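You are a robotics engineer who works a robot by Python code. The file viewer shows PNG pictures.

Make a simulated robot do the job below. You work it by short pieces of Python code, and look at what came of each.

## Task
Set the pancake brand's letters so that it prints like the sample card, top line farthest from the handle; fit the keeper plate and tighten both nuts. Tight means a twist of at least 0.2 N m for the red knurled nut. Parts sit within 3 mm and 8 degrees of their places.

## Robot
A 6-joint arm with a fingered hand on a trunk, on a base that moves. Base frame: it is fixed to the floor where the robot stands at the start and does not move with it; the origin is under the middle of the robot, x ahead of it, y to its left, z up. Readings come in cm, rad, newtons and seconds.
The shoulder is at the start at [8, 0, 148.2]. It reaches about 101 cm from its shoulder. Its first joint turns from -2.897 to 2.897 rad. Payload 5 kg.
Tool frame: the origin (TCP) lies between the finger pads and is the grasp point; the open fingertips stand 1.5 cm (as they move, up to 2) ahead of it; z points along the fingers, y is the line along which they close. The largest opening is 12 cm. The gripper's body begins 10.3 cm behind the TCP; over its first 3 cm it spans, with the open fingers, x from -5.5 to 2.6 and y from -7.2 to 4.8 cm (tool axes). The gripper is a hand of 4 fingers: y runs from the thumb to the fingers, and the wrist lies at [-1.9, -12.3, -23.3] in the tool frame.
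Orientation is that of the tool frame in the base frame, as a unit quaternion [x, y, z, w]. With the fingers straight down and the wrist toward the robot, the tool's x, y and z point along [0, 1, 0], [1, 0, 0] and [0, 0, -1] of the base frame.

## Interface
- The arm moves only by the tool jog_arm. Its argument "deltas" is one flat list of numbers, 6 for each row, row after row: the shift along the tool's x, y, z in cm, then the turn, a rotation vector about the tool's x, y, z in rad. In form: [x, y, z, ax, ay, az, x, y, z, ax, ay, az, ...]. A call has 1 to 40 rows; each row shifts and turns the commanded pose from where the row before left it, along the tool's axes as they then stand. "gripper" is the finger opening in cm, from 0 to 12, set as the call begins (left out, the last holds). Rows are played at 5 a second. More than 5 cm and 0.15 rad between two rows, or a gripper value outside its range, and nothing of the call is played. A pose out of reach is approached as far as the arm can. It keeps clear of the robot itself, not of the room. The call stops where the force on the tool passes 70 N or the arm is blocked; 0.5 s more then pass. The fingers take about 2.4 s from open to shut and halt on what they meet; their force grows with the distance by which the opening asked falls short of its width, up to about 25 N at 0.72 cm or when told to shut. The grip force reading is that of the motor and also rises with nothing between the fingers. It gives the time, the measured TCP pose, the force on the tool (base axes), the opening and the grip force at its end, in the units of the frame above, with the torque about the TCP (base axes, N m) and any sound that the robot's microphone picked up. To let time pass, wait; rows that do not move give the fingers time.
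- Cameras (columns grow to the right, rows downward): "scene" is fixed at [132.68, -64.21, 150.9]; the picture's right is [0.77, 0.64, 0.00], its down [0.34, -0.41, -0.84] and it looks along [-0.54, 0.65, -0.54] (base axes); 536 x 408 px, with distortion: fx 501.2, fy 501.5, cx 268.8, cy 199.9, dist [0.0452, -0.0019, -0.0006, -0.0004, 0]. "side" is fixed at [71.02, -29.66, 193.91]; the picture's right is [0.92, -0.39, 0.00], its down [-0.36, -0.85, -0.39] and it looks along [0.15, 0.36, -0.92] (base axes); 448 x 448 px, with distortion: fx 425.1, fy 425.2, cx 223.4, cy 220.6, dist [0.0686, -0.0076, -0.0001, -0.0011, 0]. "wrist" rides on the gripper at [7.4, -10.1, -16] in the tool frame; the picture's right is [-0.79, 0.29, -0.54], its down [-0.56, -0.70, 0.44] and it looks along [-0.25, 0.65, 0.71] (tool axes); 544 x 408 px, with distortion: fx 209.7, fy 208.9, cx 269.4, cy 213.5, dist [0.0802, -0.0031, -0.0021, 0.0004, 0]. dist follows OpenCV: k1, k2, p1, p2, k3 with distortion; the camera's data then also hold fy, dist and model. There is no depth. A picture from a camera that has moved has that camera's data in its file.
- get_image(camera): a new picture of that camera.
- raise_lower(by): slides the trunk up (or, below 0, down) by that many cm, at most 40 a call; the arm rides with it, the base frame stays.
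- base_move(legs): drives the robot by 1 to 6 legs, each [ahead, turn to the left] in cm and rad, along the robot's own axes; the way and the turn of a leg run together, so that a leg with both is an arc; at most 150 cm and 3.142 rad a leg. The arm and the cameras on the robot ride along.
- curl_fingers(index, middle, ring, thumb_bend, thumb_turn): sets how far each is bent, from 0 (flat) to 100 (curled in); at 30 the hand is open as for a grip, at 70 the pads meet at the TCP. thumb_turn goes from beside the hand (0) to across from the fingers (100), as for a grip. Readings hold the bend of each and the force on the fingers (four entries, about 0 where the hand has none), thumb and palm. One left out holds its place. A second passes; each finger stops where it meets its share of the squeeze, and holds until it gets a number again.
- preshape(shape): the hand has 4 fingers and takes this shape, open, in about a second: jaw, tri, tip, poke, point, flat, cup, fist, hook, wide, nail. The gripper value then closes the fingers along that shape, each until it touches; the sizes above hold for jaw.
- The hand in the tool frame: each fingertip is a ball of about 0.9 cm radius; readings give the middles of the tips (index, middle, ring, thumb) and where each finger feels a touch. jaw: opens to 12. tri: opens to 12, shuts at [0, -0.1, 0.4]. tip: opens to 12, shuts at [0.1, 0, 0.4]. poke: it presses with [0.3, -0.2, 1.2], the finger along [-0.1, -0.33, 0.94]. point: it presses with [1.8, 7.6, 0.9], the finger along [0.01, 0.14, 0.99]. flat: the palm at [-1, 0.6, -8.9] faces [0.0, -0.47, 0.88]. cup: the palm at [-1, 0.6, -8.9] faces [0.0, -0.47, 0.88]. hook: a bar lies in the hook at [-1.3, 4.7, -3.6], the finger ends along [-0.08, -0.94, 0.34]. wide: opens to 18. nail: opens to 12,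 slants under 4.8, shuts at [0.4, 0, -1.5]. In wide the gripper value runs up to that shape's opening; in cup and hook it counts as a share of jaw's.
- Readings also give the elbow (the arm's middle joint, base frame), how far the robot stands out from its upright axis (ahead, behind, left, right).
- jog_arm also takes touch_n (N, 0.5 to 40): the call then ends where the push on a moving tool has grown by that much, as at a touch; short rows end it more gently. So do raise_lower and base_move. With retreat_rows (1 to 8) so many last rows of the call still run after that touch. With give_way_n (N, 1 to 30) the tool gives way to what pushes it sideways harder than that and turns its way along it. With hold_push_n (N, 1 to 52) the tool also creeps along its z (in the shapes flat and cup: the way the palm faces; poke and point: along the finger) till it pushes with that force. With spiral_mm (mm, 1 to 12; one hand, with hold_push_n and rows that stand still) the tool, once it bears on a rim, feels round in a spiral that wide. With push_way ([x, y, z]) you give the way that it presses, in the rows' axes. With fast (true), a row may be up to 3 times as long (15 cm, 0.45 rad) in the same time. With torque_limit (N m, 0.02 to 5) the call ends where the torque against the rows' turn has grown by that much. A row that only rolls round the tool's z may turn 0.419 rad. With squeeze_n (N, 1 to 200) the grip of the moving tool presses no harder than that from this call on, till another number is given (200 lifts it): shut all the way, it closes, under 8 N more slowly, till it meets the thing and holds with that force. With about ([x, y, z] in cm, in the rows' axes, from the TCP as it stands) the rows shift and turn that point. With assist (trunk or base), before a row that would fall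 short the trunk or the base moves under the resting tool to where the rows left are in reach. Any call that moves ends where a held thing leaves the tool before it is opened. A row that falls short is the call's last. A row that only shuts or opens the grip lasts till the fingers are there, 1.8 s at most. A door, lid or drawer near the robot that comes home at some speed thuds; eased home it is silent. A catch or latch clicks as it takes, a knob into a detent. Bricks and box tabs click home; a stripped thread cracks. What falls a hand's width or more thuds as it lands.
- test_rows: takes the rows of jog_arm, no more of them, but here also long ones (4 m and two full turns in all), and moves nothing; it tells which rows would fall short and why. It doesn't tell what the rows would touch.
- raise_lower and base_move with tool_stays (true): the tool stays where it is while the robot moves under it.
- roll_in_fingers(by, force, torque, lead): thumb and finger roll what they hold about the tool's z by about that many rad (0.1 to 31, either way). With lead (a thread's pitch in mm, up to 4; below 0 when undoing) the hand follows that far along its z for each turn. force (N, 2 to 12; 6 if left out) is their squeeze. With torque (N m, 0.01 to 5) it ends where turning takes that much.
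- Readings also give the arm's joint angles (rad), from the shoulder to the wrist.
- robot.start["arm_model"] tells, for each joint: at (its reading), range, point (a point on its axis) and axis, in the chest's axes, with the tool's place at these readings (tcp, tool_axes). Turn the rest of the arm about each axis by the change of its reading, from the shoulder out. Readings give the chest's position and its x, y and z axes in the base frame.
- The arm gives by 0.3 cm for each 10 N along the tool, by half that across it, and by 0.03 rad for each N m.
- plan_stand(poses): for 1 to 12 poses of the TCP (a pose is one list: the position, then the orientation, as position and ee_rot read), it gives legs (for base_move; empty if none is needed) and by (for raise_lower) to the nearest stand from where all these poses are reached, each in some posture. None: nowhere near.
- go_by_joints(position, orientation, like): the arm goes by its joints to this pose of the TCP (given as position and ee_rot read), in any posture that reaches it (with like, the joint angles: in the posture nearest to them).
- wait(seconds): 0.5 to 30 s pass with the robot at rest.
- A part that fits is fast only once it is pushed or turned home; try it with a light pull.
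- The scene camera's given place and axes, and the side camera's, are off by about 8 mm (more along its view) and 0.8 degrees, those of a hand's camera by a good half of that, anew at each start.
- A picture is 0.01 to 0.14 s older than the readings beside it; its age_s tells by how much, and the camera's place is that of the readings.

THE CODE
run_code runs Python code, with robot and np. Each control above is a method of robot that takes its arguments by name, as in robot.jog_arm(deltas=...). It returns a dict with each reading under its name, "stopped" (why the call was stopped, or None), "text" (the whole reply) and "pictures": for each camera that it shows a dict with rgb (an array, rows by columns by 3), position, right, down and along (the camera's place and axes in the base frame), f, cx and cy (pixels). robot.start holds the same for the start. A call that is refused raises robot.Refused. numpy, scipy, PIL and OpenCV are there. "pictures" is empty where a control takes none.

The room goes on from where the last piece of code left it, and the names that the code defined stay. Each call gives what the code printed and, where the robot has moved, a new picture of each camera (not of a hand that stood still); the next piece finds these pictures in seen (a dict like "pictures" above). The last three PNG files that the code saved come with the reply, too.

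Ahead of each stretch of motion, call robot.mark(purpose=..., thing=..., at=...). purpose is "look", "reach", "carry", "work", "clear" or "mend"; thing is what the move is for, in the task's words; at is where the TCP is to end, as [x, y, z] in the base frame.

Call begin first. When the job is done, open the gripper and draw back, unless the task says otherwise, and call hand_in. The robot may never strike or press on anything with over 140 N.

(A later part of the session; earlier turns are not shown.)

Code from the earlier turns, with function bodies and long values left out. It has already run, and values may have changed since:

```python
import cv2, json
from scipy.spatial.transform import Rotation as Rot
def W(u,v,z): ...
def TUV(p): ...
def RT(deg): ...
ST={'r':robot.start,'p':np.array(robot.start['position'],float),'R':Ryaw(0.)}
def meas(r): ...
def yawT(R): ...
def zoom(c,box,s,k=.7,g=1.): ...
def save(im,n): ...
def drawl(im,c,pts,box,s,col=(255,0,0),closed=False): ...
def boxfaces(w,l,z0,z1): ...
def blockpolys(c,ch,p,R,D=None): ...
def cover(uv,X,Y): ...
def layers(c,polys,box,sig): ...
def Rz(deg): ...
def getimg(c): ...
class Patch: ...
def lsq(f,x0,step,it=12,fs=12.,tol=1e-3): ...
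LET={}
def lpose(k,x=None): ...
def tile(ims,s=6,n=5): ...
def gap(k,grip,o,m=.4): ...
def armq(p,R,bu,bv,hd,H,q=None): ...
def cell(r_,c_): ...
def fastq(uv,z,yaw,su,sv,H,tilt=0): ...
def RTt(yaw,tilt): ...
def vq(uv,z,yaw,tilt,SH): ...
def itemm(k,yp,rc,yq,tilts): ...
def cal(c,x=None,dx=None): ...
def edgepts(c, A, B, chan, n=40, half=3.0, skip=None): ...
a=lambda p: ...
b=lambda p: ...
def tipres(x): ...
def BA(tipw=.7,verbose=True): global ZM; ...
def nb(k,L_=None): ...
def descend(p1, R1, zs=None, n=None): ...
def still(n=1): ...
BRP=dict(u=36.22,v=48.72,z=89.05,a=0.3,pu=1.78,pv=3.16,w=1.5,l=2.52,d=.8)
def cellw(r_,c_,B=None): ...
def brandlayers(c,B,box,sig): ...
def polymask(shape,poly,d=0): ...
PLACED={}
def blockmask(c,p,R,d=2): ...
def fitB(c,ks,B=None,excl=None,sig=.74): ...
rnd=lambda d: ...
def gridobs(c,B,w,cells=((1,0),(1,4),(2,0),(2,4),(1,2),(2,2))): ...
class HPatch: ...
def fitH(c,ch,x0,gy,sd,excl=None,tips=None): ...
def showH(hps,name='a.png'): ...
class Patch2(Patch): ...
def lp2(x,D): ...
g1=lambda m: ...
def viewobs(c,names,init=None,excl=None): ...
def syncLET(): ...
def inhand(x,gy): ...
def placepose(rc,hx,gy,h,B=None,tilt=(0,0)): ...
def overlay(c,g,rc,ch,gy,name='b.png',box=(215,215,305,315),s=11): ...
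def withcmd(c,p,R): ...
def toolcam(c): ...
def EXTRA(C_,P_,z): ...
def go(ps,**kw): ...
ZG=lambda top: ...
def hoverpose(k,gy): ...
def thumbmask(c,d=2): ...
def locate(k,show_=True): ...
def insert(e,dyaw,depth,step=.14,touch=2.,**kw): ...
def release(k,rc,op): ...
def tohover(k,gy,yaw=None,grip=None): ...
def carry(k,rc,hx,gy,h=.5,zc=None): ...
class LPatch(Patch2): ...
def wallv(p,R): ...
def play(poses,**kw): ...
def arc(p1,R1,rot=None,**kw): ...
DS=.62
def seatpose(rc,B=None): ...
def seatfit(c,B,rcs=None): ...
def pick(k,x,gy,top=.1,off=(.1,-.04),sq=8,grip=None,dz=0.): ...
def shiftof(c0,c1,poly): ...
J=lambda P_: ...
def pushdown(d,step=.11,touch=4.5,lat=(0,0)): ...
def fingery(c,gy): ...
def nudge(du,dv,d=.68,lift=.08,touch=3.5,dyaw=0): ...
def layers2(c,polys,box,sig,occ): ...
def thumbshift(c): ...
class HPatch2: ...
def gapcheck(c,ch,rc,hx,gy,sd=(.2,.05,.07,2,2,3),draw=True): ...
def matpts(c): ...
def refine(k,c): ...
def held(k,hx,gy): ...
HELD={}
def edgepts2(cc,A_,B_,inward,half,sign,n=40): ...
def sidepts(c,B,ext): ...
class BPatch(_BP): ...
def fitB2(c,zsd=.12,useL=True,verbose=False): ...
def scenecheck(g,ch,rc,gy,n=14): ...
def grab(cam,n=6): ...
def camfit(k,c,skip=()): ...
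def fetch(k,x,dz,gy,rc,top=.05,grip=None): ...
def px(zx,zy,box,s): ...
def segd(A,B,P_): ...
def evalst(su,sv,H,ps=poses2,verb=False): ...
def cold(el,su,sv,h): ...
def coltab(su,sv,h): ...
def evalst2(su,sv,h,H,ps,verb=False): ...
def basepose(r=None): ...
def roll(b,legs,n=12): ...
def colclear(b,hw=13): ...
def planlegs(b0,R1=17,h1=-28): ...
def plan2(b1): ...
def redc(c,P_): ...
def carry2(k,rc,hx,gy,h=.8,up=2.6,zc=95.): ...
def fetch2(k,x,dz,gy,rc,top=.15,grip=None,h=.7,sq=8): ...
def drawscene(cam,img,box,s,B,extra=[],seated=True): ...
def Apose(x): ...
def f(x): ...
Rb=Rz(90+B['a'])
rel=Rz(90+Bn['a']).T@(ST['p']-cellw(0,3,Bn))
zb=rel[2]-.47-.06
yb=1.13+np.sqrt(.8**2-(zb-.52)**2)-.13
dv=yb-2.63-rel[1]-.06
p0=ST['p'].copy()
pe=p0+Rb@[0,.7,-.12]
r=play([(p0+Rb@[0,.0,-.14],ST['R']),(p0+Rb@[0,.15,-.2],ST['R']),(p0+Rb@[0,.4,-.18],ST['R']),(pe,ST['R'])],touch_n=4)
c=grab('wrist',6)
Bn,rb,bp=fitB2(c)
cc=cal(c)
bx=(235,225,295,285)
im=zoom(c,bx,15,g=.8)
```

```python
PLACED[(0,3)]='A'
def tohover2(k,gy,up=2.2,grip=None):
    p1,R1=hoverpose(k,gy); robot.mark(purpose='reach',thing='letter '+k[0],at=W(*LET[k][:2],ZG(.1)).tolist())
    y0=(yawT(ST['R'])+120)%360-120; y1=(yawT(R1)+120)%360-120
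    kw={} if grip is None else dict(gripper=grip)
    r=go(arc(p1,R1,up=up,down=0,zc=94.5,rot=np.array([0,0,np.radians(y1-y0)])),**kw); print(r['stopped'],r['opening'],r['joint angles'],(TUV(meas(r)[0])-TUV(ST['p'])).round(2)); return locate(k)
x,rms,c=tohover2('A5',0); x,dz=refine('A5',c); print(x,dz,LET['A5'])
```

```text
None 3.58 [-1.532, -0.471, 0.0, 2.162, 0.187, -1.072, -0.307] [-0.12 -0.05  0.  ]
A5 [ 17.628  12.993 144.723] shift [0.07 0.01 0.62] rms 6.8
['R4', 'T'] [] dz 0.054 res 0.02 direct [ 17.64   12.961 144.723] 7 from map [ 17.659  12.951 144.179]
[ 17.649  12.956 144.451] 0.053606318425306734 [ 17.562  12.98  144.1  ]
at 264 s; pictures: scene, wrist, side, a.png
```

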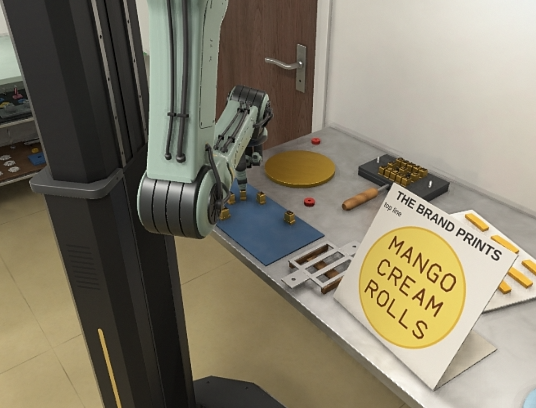

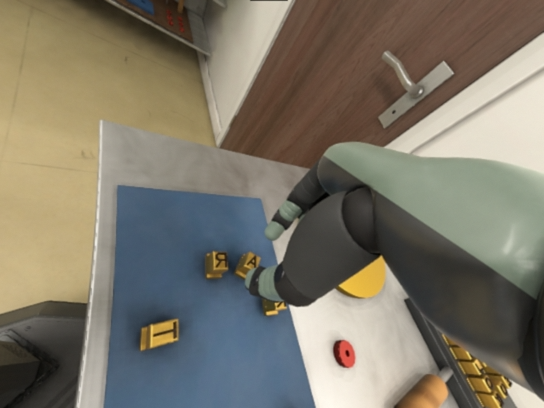

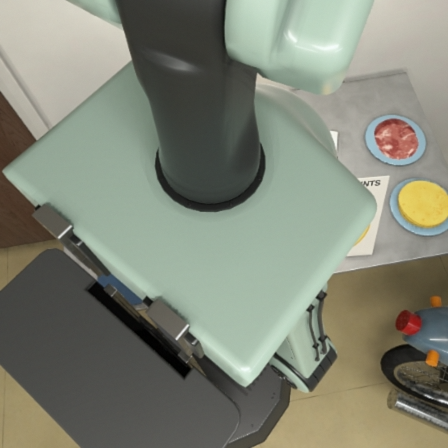

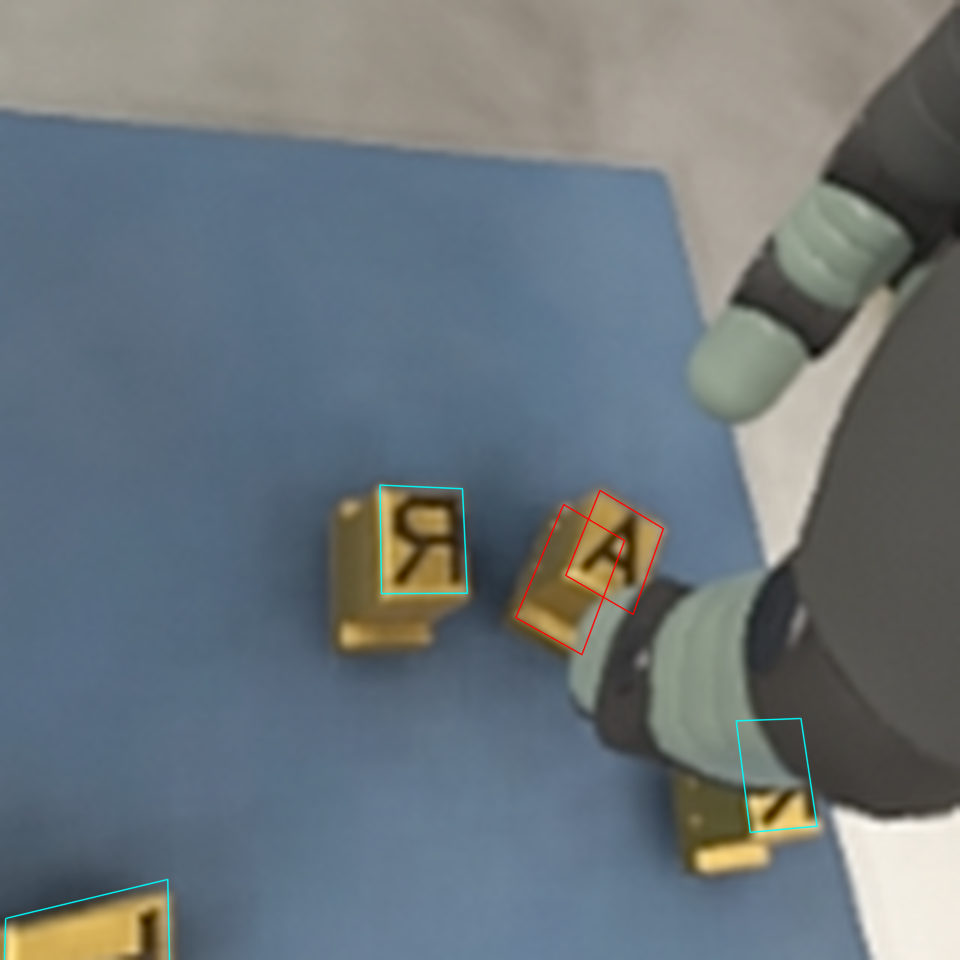

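```python
hx=pick('A5',x,0,top=.15,dz=dz,grip=2.4,off=(.08,0)); t0=ST['r']['touch']; hx=held('A5',hx,0); HX=hx.copy()
```

```text
z read-cmd 0.03 open 1.09 ff [7.8, 0.1, 0.0, 0.1, 7.8, 0.0] tips [0.3, 1.66, 0.5] [0.0, -1.6, 0.37] touch [[0.13, 0.97, 0.46], None, None, [0.05, -0.88, 0.35]] None
planned z 0.55 seen z 0.51 map shift [ 0.118 -0.025]
held [ 0.072  0.051  0.543  1.009  0.061 -2.373] 9.9
at 267 s; pictures: scene, wrist, side
```

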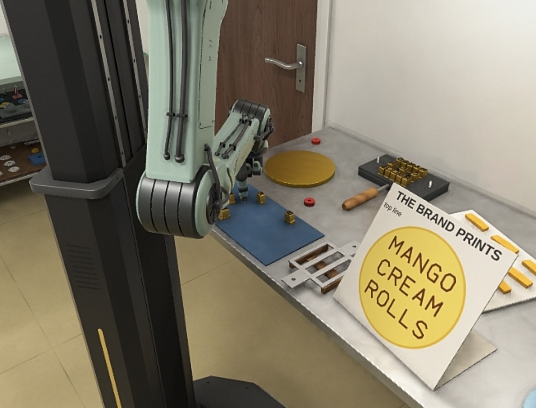

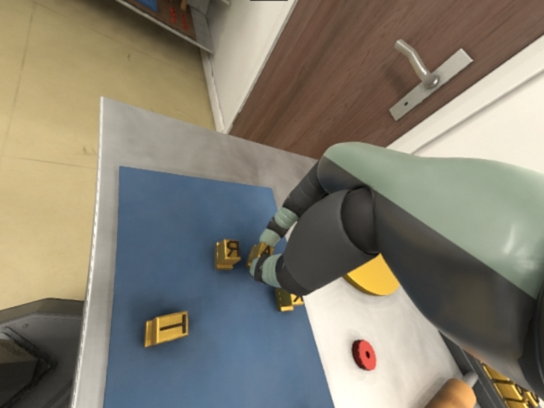

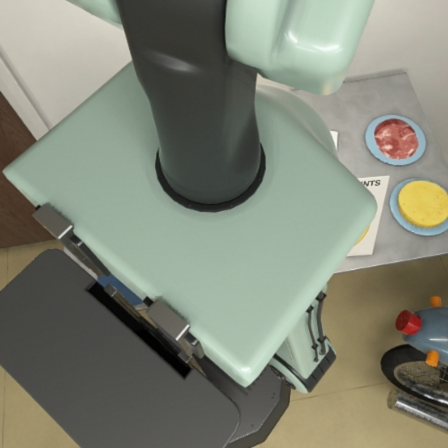

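```python
hx=HX.copy()
c=carry2('A5',(1,1),hx,0,h=.7,zc=95.5); t1=ST['r']['touch']; ym=np.mean([t[i][1] for t in(t0,t1) for i in(0,3)]); print('touch mid y',round(ym,3)); hx[1]=.5*hx[1]+.5*ym; hx[3:5]=1.6,.4
g=gapcheck(c,'A',(1,1),hx,0,sd=(.2,.08,.04,1.3,.5,2)); showH([(g['hp'],g['x'])]); fitB2(c,verbose=True); g['sc']=scenecheck(g,'A',(1,1),0)
```

```text
stop None open 1.17 ff [7.5, 0.0, 0.1, 0.1, 7.4, 0.1] tips [0.3, 1.66, 0.5] [-0.02, -1.55, 0.29] touch [[0.15, 0.9, 0.55], None, None, [0.14, -0.96, 0.36]] q [-0.956, 0.171, 0.0, 1.557, -0.08, -1.087, 0.131] read-cmd [-0.03  0.07 -0.13]
touch mid y 0.008
brand [np.float64(36.39), np.float64(49.24), np.float64(88.905), np.float64(0.464)] 5.9 | hand [ 0.097 -0.078  0.545  0.968 -0.247 -0.348] 5.9 | foot-pocket [ 0.044 -0.076  0.568] rot [-1.  -0.2 -1.6]
   edges {'L': (40, -0.003), 'R': (19, -0.001), 'N': (35, 0.003), 'F': (11, -0.012)} letters {(0, 0): [-0.02, 0.03], (2, 2): [-0.01, 0.04], (2, 1): [0.04, 0.09], (2, 0): [0.0, -0.03], (2, 3): [0.06, -0.02], (2, 4): [0.02, -0.03], (1, 0): [0.02, -0.02]}
scene: shift px [ 0.012 -0.252] lower by -0.295 +- 0.149 rms 5.4 -> e [-0.072 -0.24   0.863]
at 270 s; pictures: scene, wrist, side, b.png, a.png, c.png
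```

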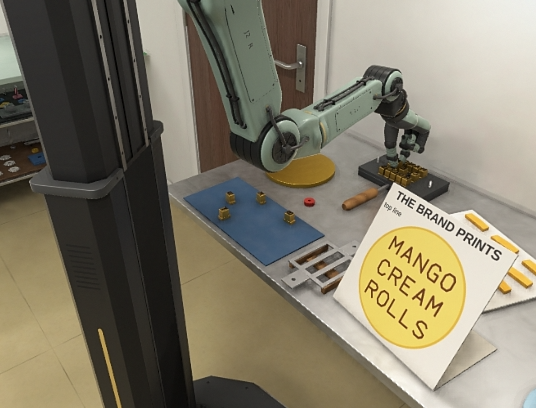

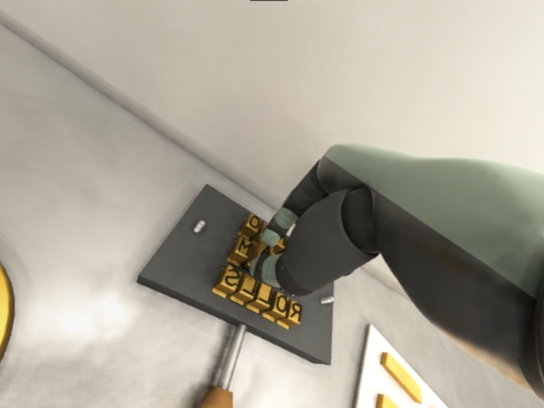

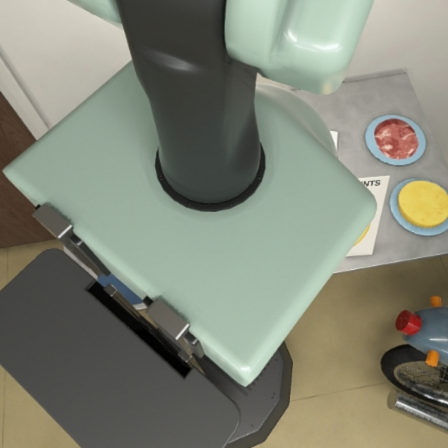

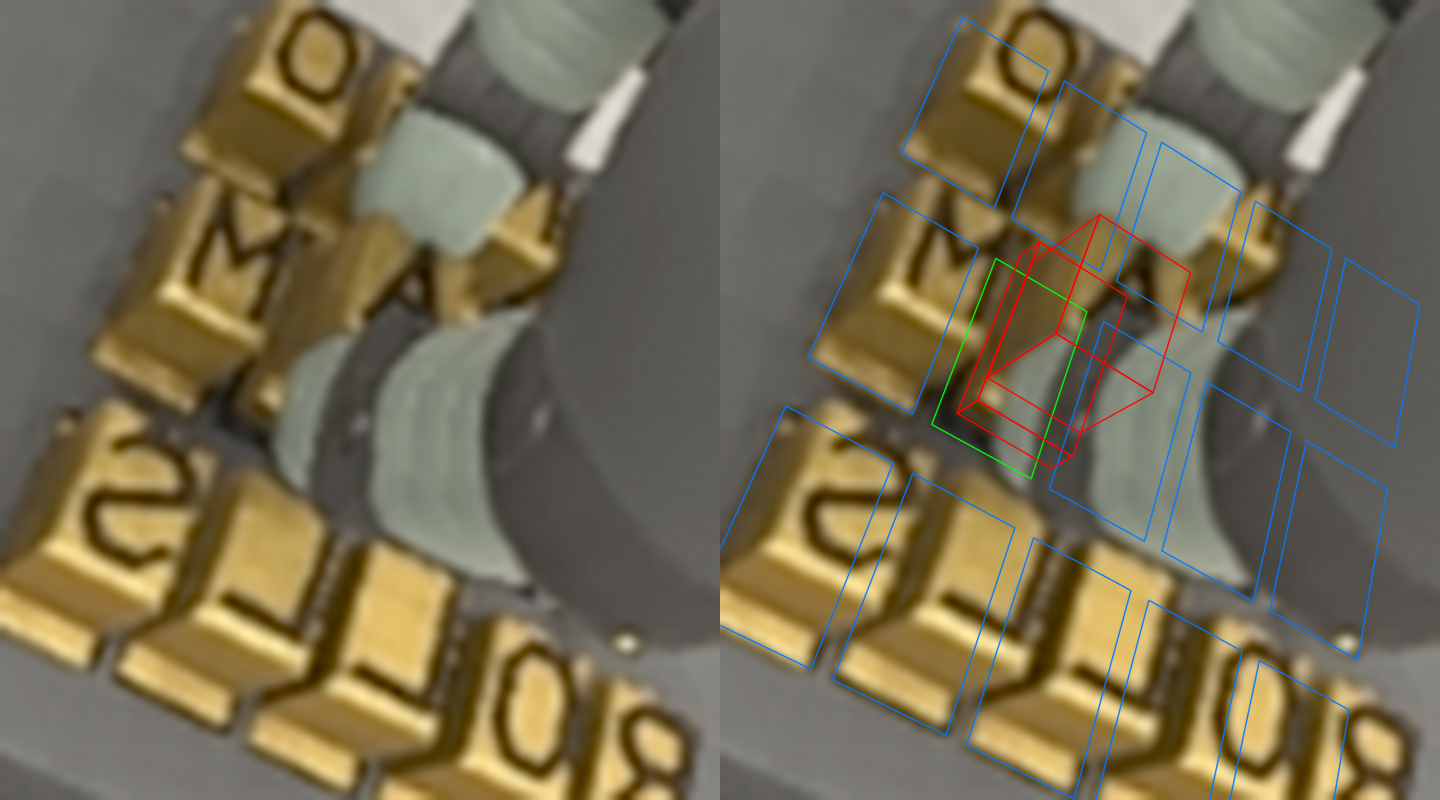

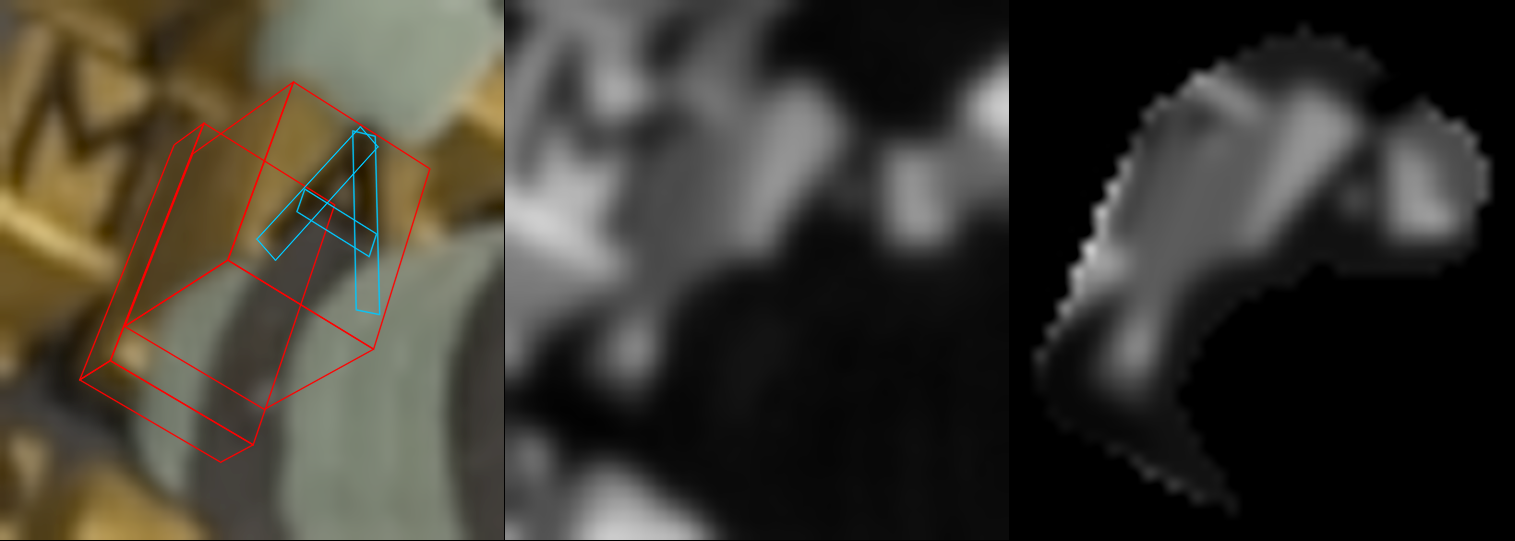

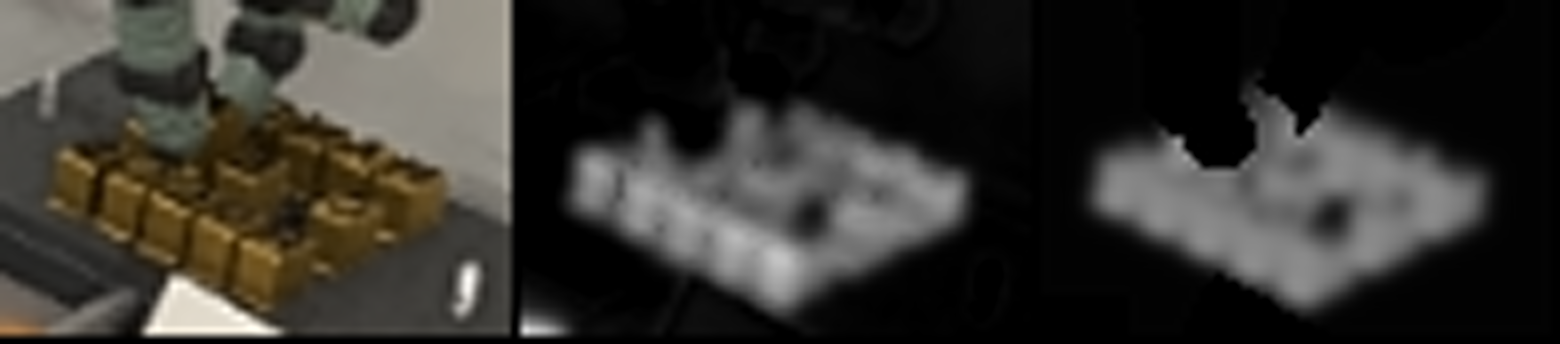

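```python
c0=HELD['A5']; print(thumbshift(c0),thumbshift(c))
bx=(235,215,305,295)
def ov(cx_,x_):
    im=zoom(cx_,bx,11,g=.8).copy(); tc=toolcam(cx_)
    for k,f in blockpolys(tc,'A',*inhand(x_,0)): drawl(im,tc,f,np.array(bx[:2]),11,(255,0,0) if k<10 else (0,200,255),True)
    for i in range(0,880,110): cv2.line(im,(0,i),(769,i),(255,255,255),1); cv2.line(im,(i,0),(i,879),(255,255,255),1)
    return im
save(np.hstack([ov(c0,HX),ov(c,g['x'])]),'a.png'); print(HX,g['x'])
```

```text
[ 0.754 -2.08 ] [ 0.324 -1.676]
[ 0.072  0.051  0.543  1.2    0.    -1.899] [ 0.097 -0.078  0.545  0.968 -0.247 -0.348]
at 270 s; pictures: a.png
```

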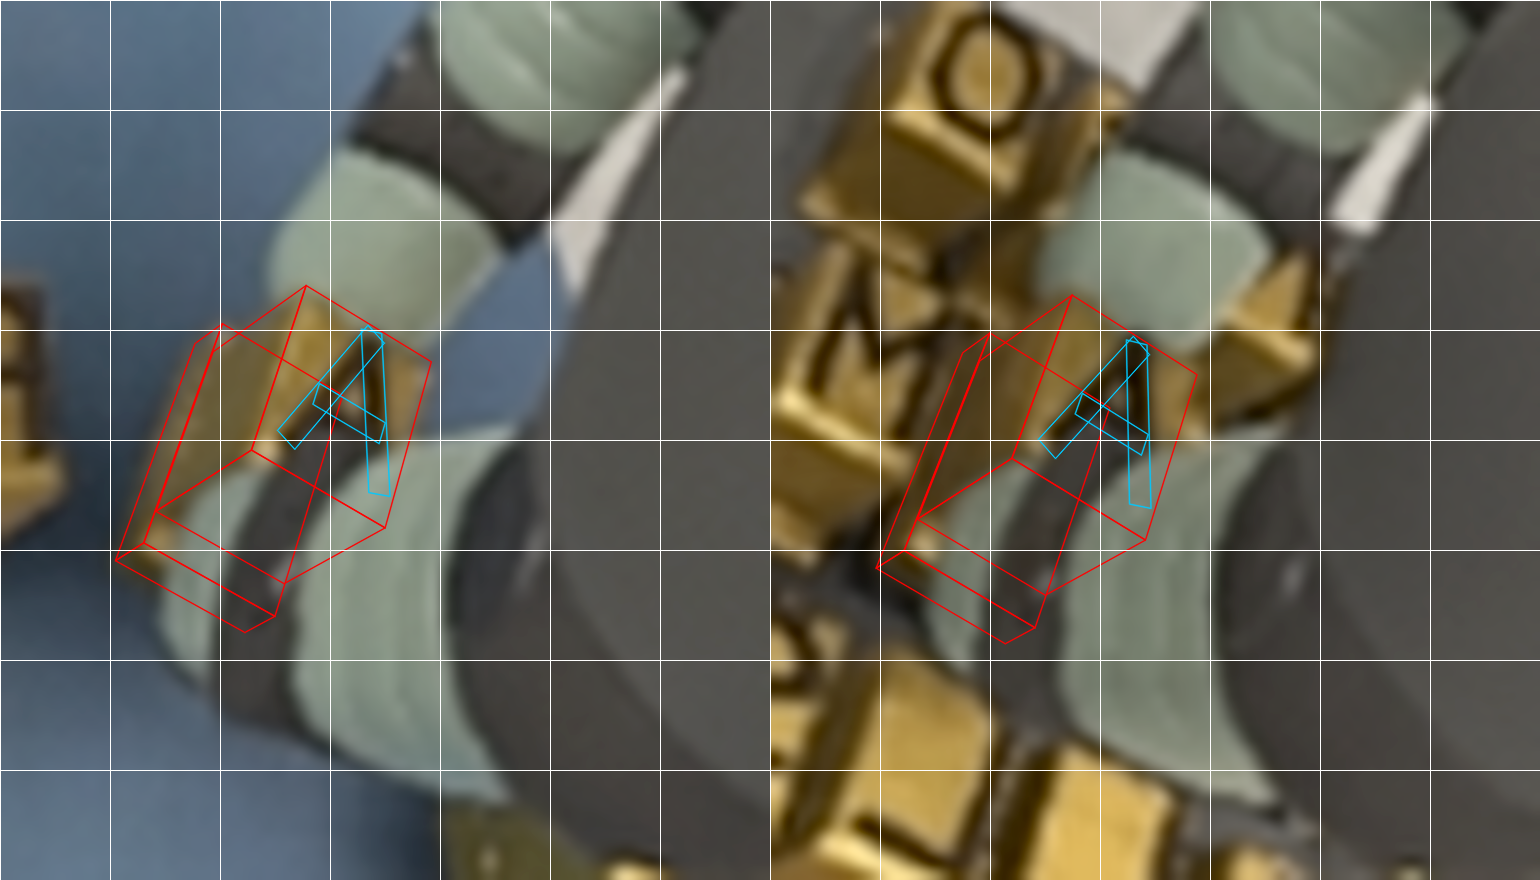

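```python
robot.mark(purpose='carry',thing='letter A',at=(ST['p']-[0,0,.9]).tolist())
r=insert([.04,-.06,.568],-.9,.4,step=.11,touch=4.)
print(r['fingertips'],r['touch'],r['moment'])
c=grab('wrist',8)
g2=gapcheck(c,'A',(1,1),g['x'],0,sd=(.2,.08,.04,3,2,2)); showH([(g2['hp'],g2['x'])])
```

```text
8 rows; stopped in row 8: the force on the tool changed by as much as was asked; the commanded pose now lies on the row's line, as far along as the tool got | below rim ~ read 0.01 cmd 0.18 F [0.7, 1.0, 1.0] ff [9.5, 0.0, 0.0, 0.0, 10.2, 0.0]
[[0.3, 1.66, 0.5], [-1.13, -0.21, -6.93], [-3.26, -0.62, -7.87], [-0.02, -1.55, 0.29]] [[0.21, 1.07, 0.46], None, None, [0.11, -1.18, 0.54]] [0.02, -0.04, -0.03]
brand [np.float64(36.428), np.float64(49.245), np.float64(88.704), np.float64(0.427)] 5.3 | hand [ 0.122 -0.057  0.518  3.825 -0.099 -1.267] 4.6 | foot-pocket [-0.058 -0.09   0.047] rot [-3.8 -0.2  0.3]
at 272 s; pictures: scene, wrist, side, b.png, a.png
```

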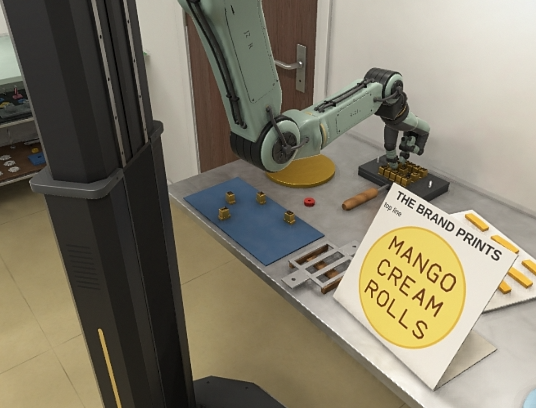

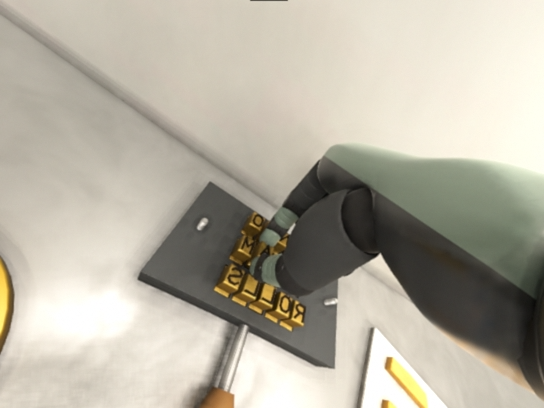

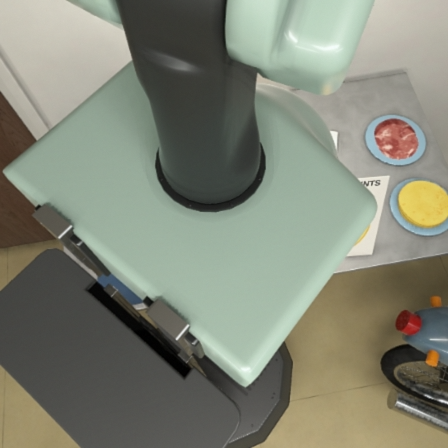

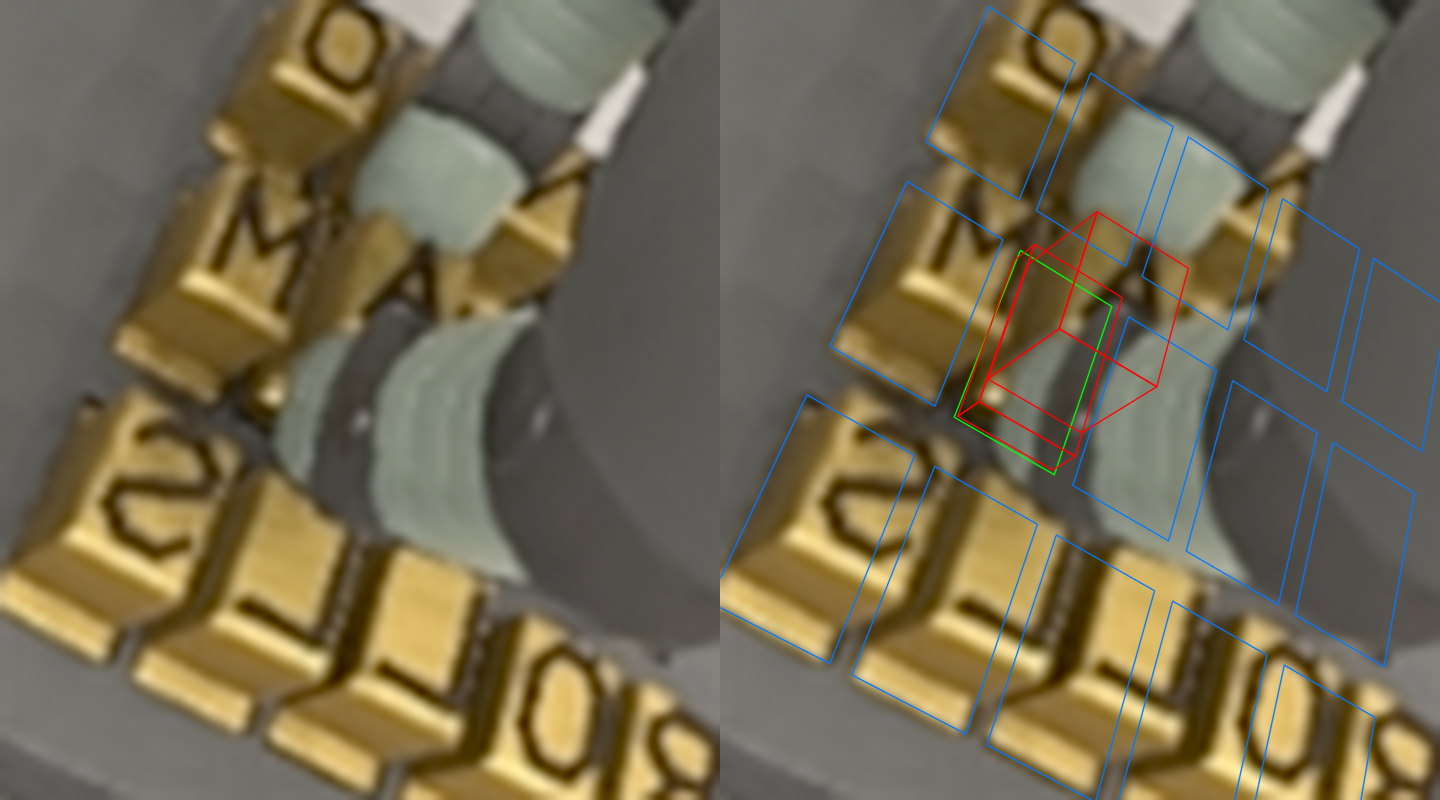

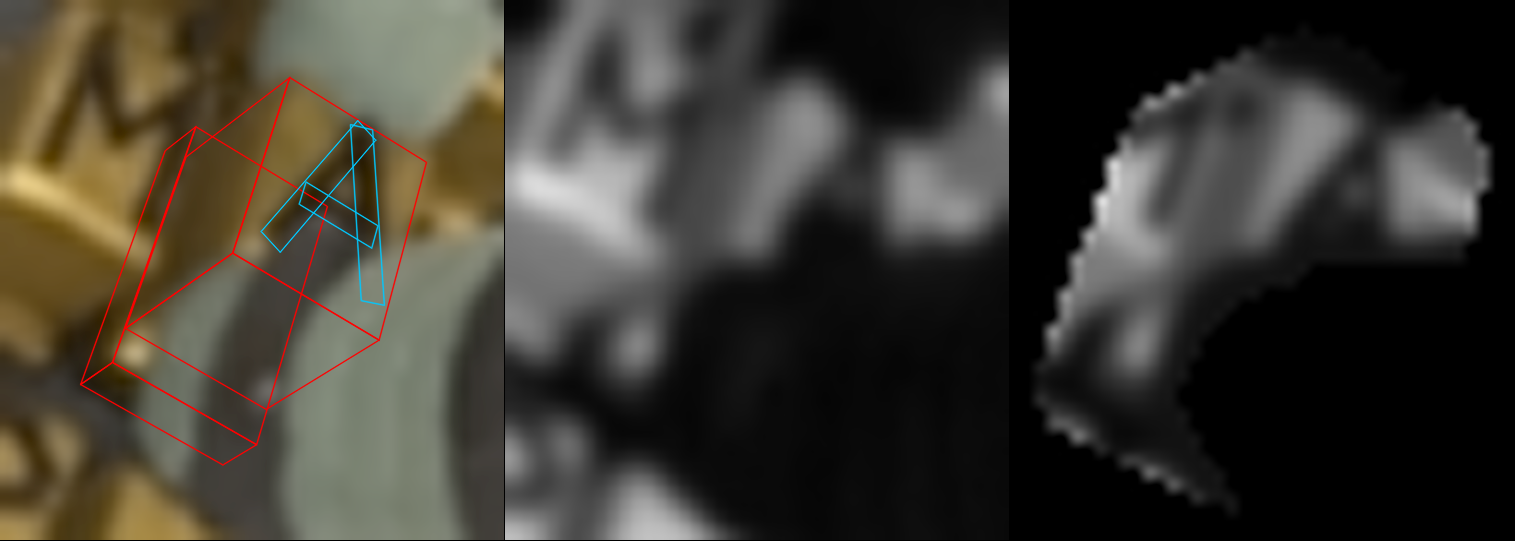

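```python
robot.mark(purpose='work',thing='letter A',at=(ST['p']-[0,0,.4]).tolist())
print(TUV(ST['p']),TUV(meas(ST['r'])[0]))
p=ST['p']+Rz(90+BRP['a'])@[.05,.07,0]; R=ST['R']
r=play([(p+[0,0,.2],R),(p+[0,0,.12],R),(p,R)]+[(p-[0,0,.11*(i+1)],R) for i in range(4)])
print(r['stopped'],r['ft_force'],r['finger forces'],r['fingertips'],r['touch'],r['moment'],TUV(ST['p']),TUV(meas(r)[0]))
c=grab('wrist',8)
g3=gapcheck(c,'A',(1,1),g2['x'],0,sd=(.2,.08,.04,3,2,2)); showH([(g3['hp'],g3['x'])])
```

```text
[34.686 49.315 91.076] [34.555 49.502 91.25 ]
None [-0.7, 0.9, 4.6] [13.0, 0.0, 0.1, 0.1, 14.0, 0.0] [[0.27, 1.46, 0.45], [-1.13, -0.21, -6.93], [-3.27, -0.56, -7.83], [0.13, -1.65, 0.35]] [[0.31, 1.14, 0.58], None, None, [0.2, -1.24, 0.51]] [0.03, 0.03, -0.05] [34.735 49.385 90.636] [34.685 49.562 91.15 ]
brand [np.float64(36.472), np.float64(49.19), np.float64(88.29), np.float64(0.381)] 7.1 | hand [ 0.104 -0.118  0.515  3.3    0.259 -0.856] 4.7 | foot-pocket [-0.051 -0.006  0.023] rot [-3.1  0.3 -0. ]
at 273 s; pictures: scene, wrist, side, b.png, a.png
```

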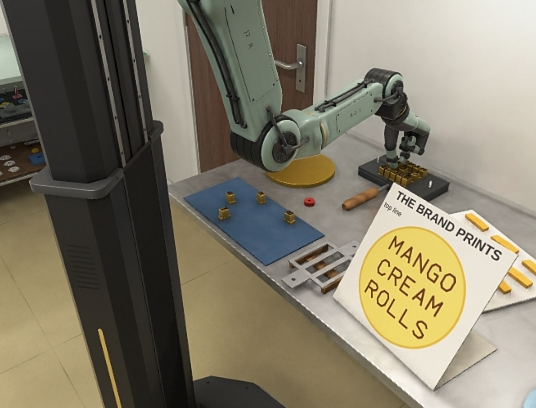

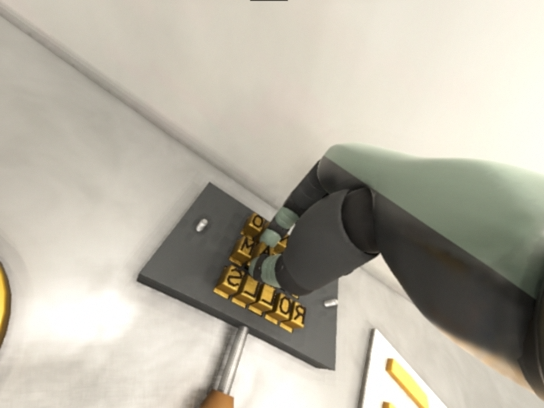

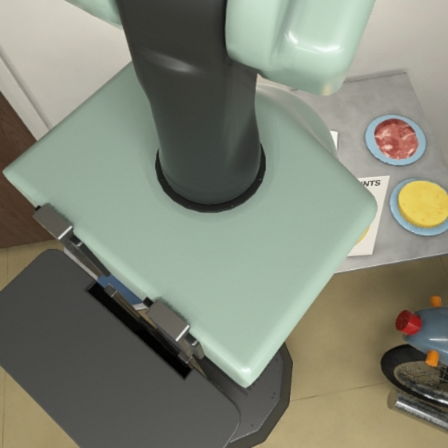

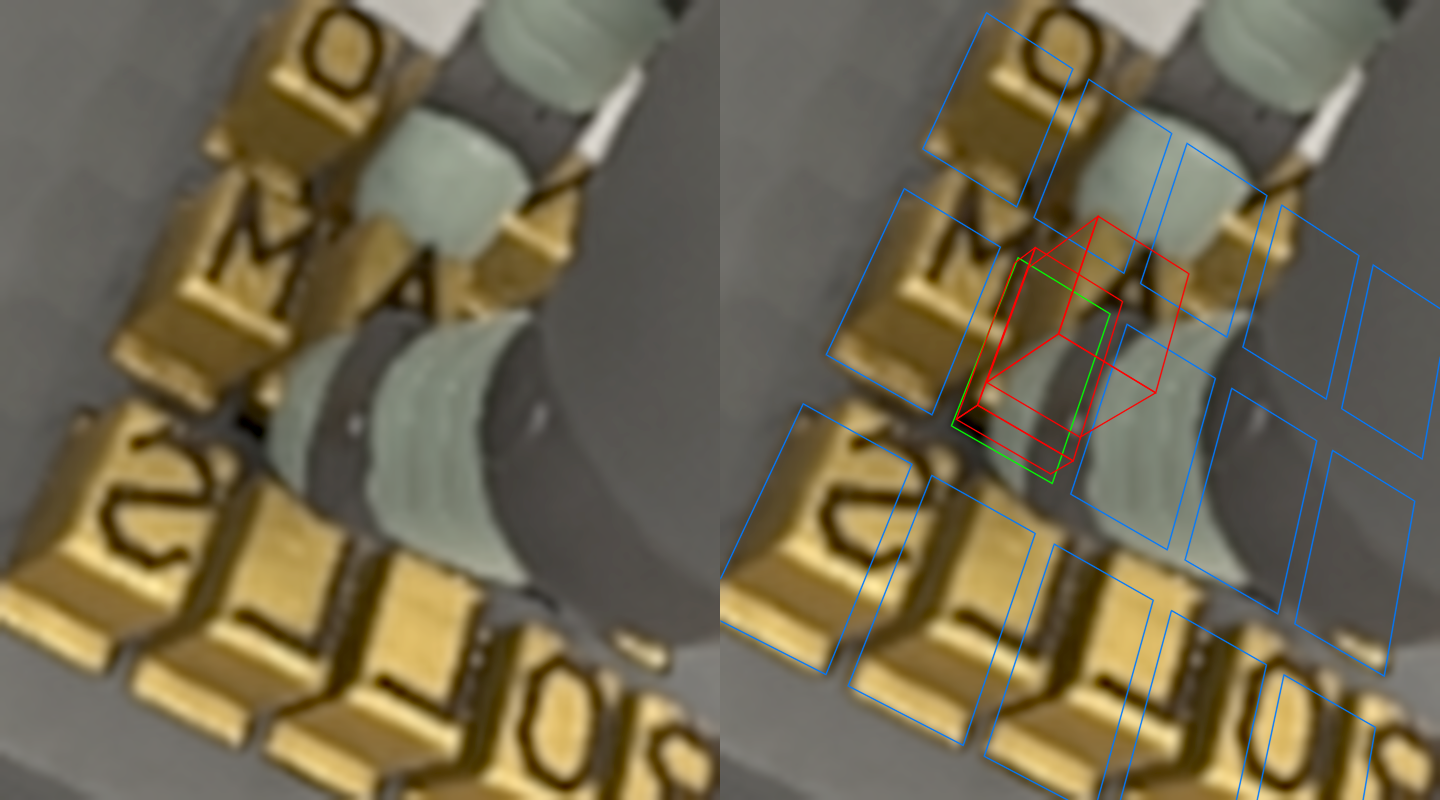

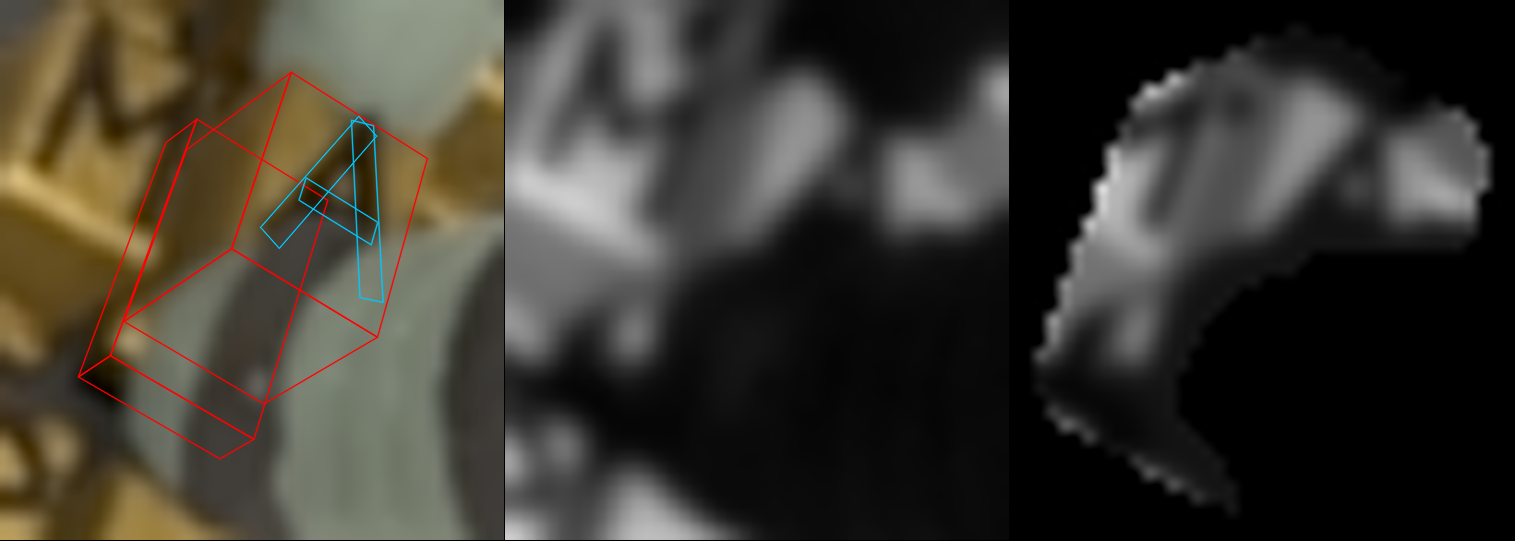

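```python
robot.mark(purpose='work',thing='letter A',at=(ST['p']-[0,0,.3]).tolist())
p=ST['p'].copy(); R=ST['R']@Rot.from_euler('y',-.028).as_matrix()
r=play([(p,R),(p-[0,0,.15],R),(p-[0,0,.3],R)])
print(r['stopped'],r['ft_force'],r['finger forces'],r['fingertips'],r['touch'],r['moment'],TUV(ST['p']),TUV(meas(r)[0]))
c=grab('wrist',12); withcmd(c,np.r_[ST['p'][:2],meas(r)[0][2]],c['cmd'][1])
g4=gapcheck(c,'A',(1,1),g3['x'],0,sd=(.2,.08,.04,3,2,2)); showH([(g4['hp'],g4['x'])])
```

```text
None [-1.6, -1.2, 11.5] [17.0, 0.0, 0.1, 0.0, 18.3, 0.0] [[0.13, 1.38, 0.5], [-1.13, -0.21, -6.93], [-3.27, -0.56, -7.83], [0.13, -1.65, 0.35]] [[0.31, 1.25, 0.66], None, None, [0.17, -1.48, 0.5]] [-0.04, 0.07, 0.05] [34.735 49.385 90.336] [34.674 49.611 91.13 ]
brand [np.float64(36.471), np.float64(49.136), np.float64(88.805), np.float64(0.445)] 5.8 | hand [ 0.121 -0.166  0.503  3.399  1.002 -0.292] 5.4 | foot-pocket [-0.034  0.008  0.011] rot [-3.  -0.4 -0.7]
at 274 s; pictures: scene, wrist, side, b.png, a.png
```

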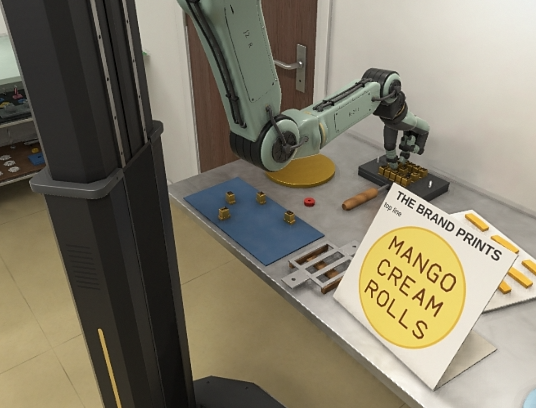

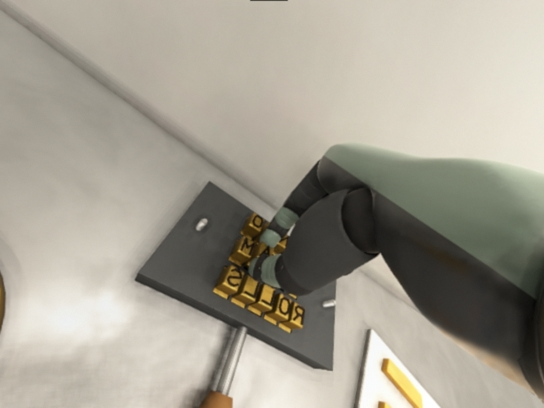

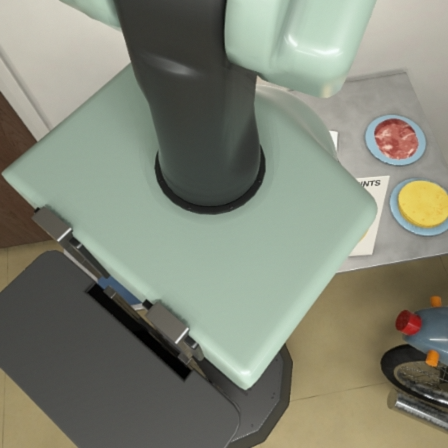

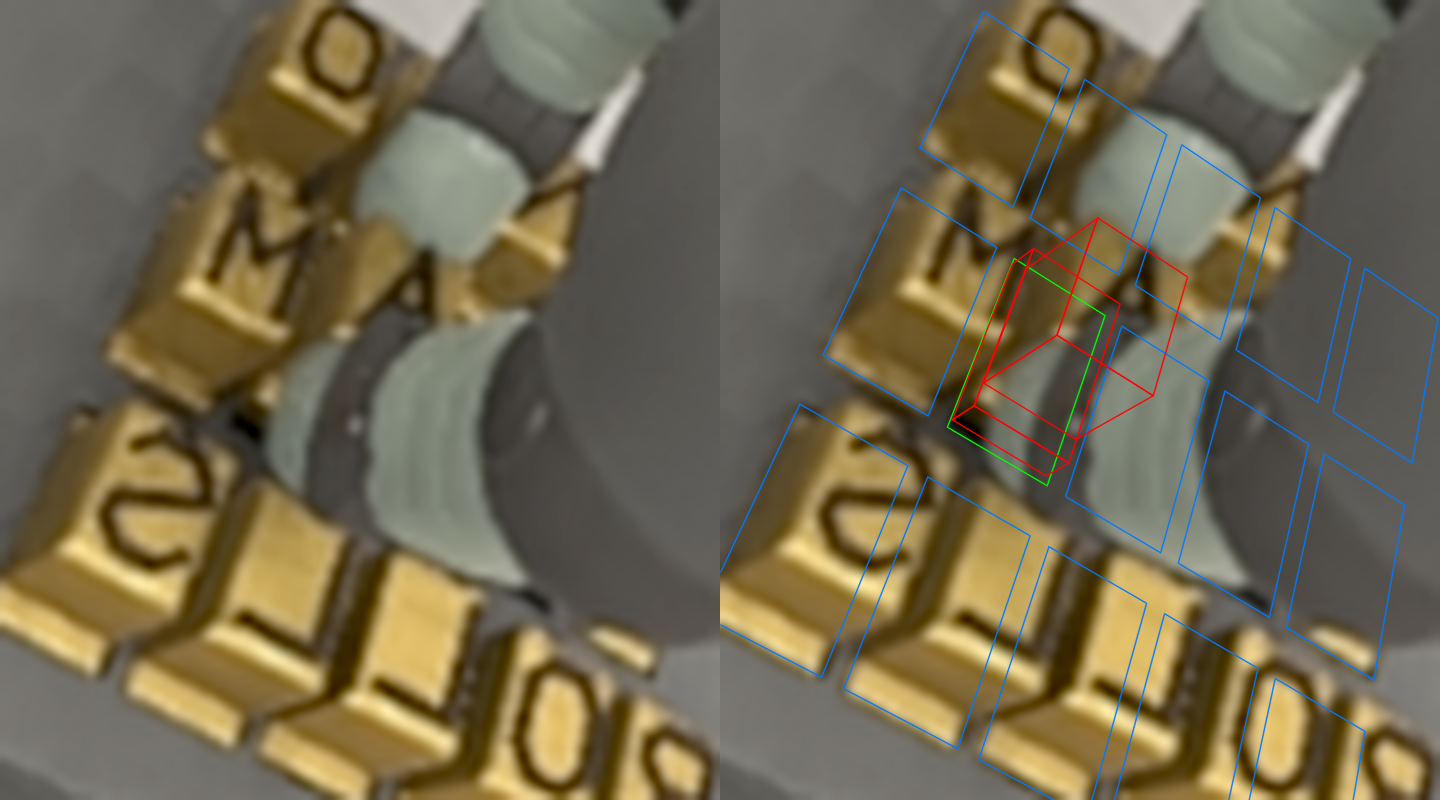

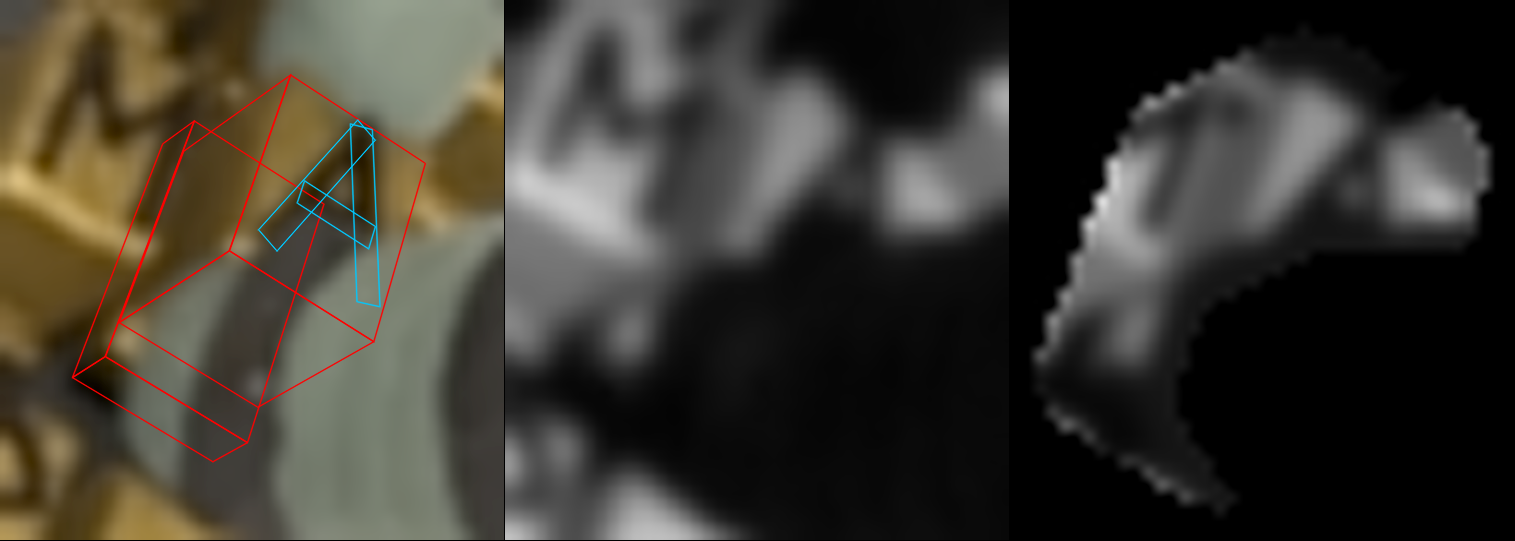

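```python
robot.mark(purpose='clear',thing='letter A',at=(ST['p']+[0,0,2]).tolist())
p=ST['p'].copy(); R=ST['R']
r=play([(p+[0,0,.25],R),(p+[0,0,.48],R)])
print(r['stopped'],r['ft_force'],r['finger forces'],r['touch'],TUV(meas(r)[0]))
c=grab('wrist',10); withcmd(c,np.r_[ST['p'][:2],meas(r)[0][2]],c['cmd'][1])
g5=gapcheck(c,'A',(1,1),g3['x'],0,sd=(.2,.08,.04,3,2,2),draw=False)
if abs(g5['e'][0])<.06 and abs(g5['e'][1])<.06 and g5['e'][2]<.12:
    r=play(still(),gripper=1.85); print(r['stopped'],r['opening'],r['ft_force'],r['finger forces'],r.get('touch'),r['fingertips'],r.get('sound'))
    c=grab('wrist',8); Bn,rb,bp=fitB2(c); cc=cal(c)
    bx=(225,225,305,305); im=zoom(c,bx,11,g=.8)
    save(np.hstack([im,drawscene(cc,im,bx,11,Bn,[('A',cellw(1,1,Bn)-[0,0,DS],Rz(90+Bn['a']))])]),'a.png')
```

```text
None [-0.2, 1.9, 3.0] [12.8, 0.0, 0.0, 0.0, 14.3, 0.0] [[0.29, 1.1, 0.41], None, None, [0.14, -1.28, 0.54]] [34.683 49.572 91.16 ]
brand [np.float64(36.469), np.float64(49.17), np.float64(88.822), np.float64(0.451)] 6.1 | hand [ 0.133 -0.143  0.507  3.226  1.024 -0.329] 5.3 | foot-pocket [-0.042 -0.002  0.02 ] rot [-2.9 -0.4 -0.6]
None 1.95 [0.1, -0.3, 2.2] [4.0, 0.1, 0.0, 0.0, 4.3, 0.0] [[0.44, 1.89, 0.7], None, None, [0.47, -2.15, 0.69]] [[0.18, 1.62, 0.38], [-1.13, -0.21, -6.93], [-3.27, -0.56, -7.83], [0.08, -1.83, 0.28]] None
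at 276 s; pictures: scene, wrist, side, a.png
```

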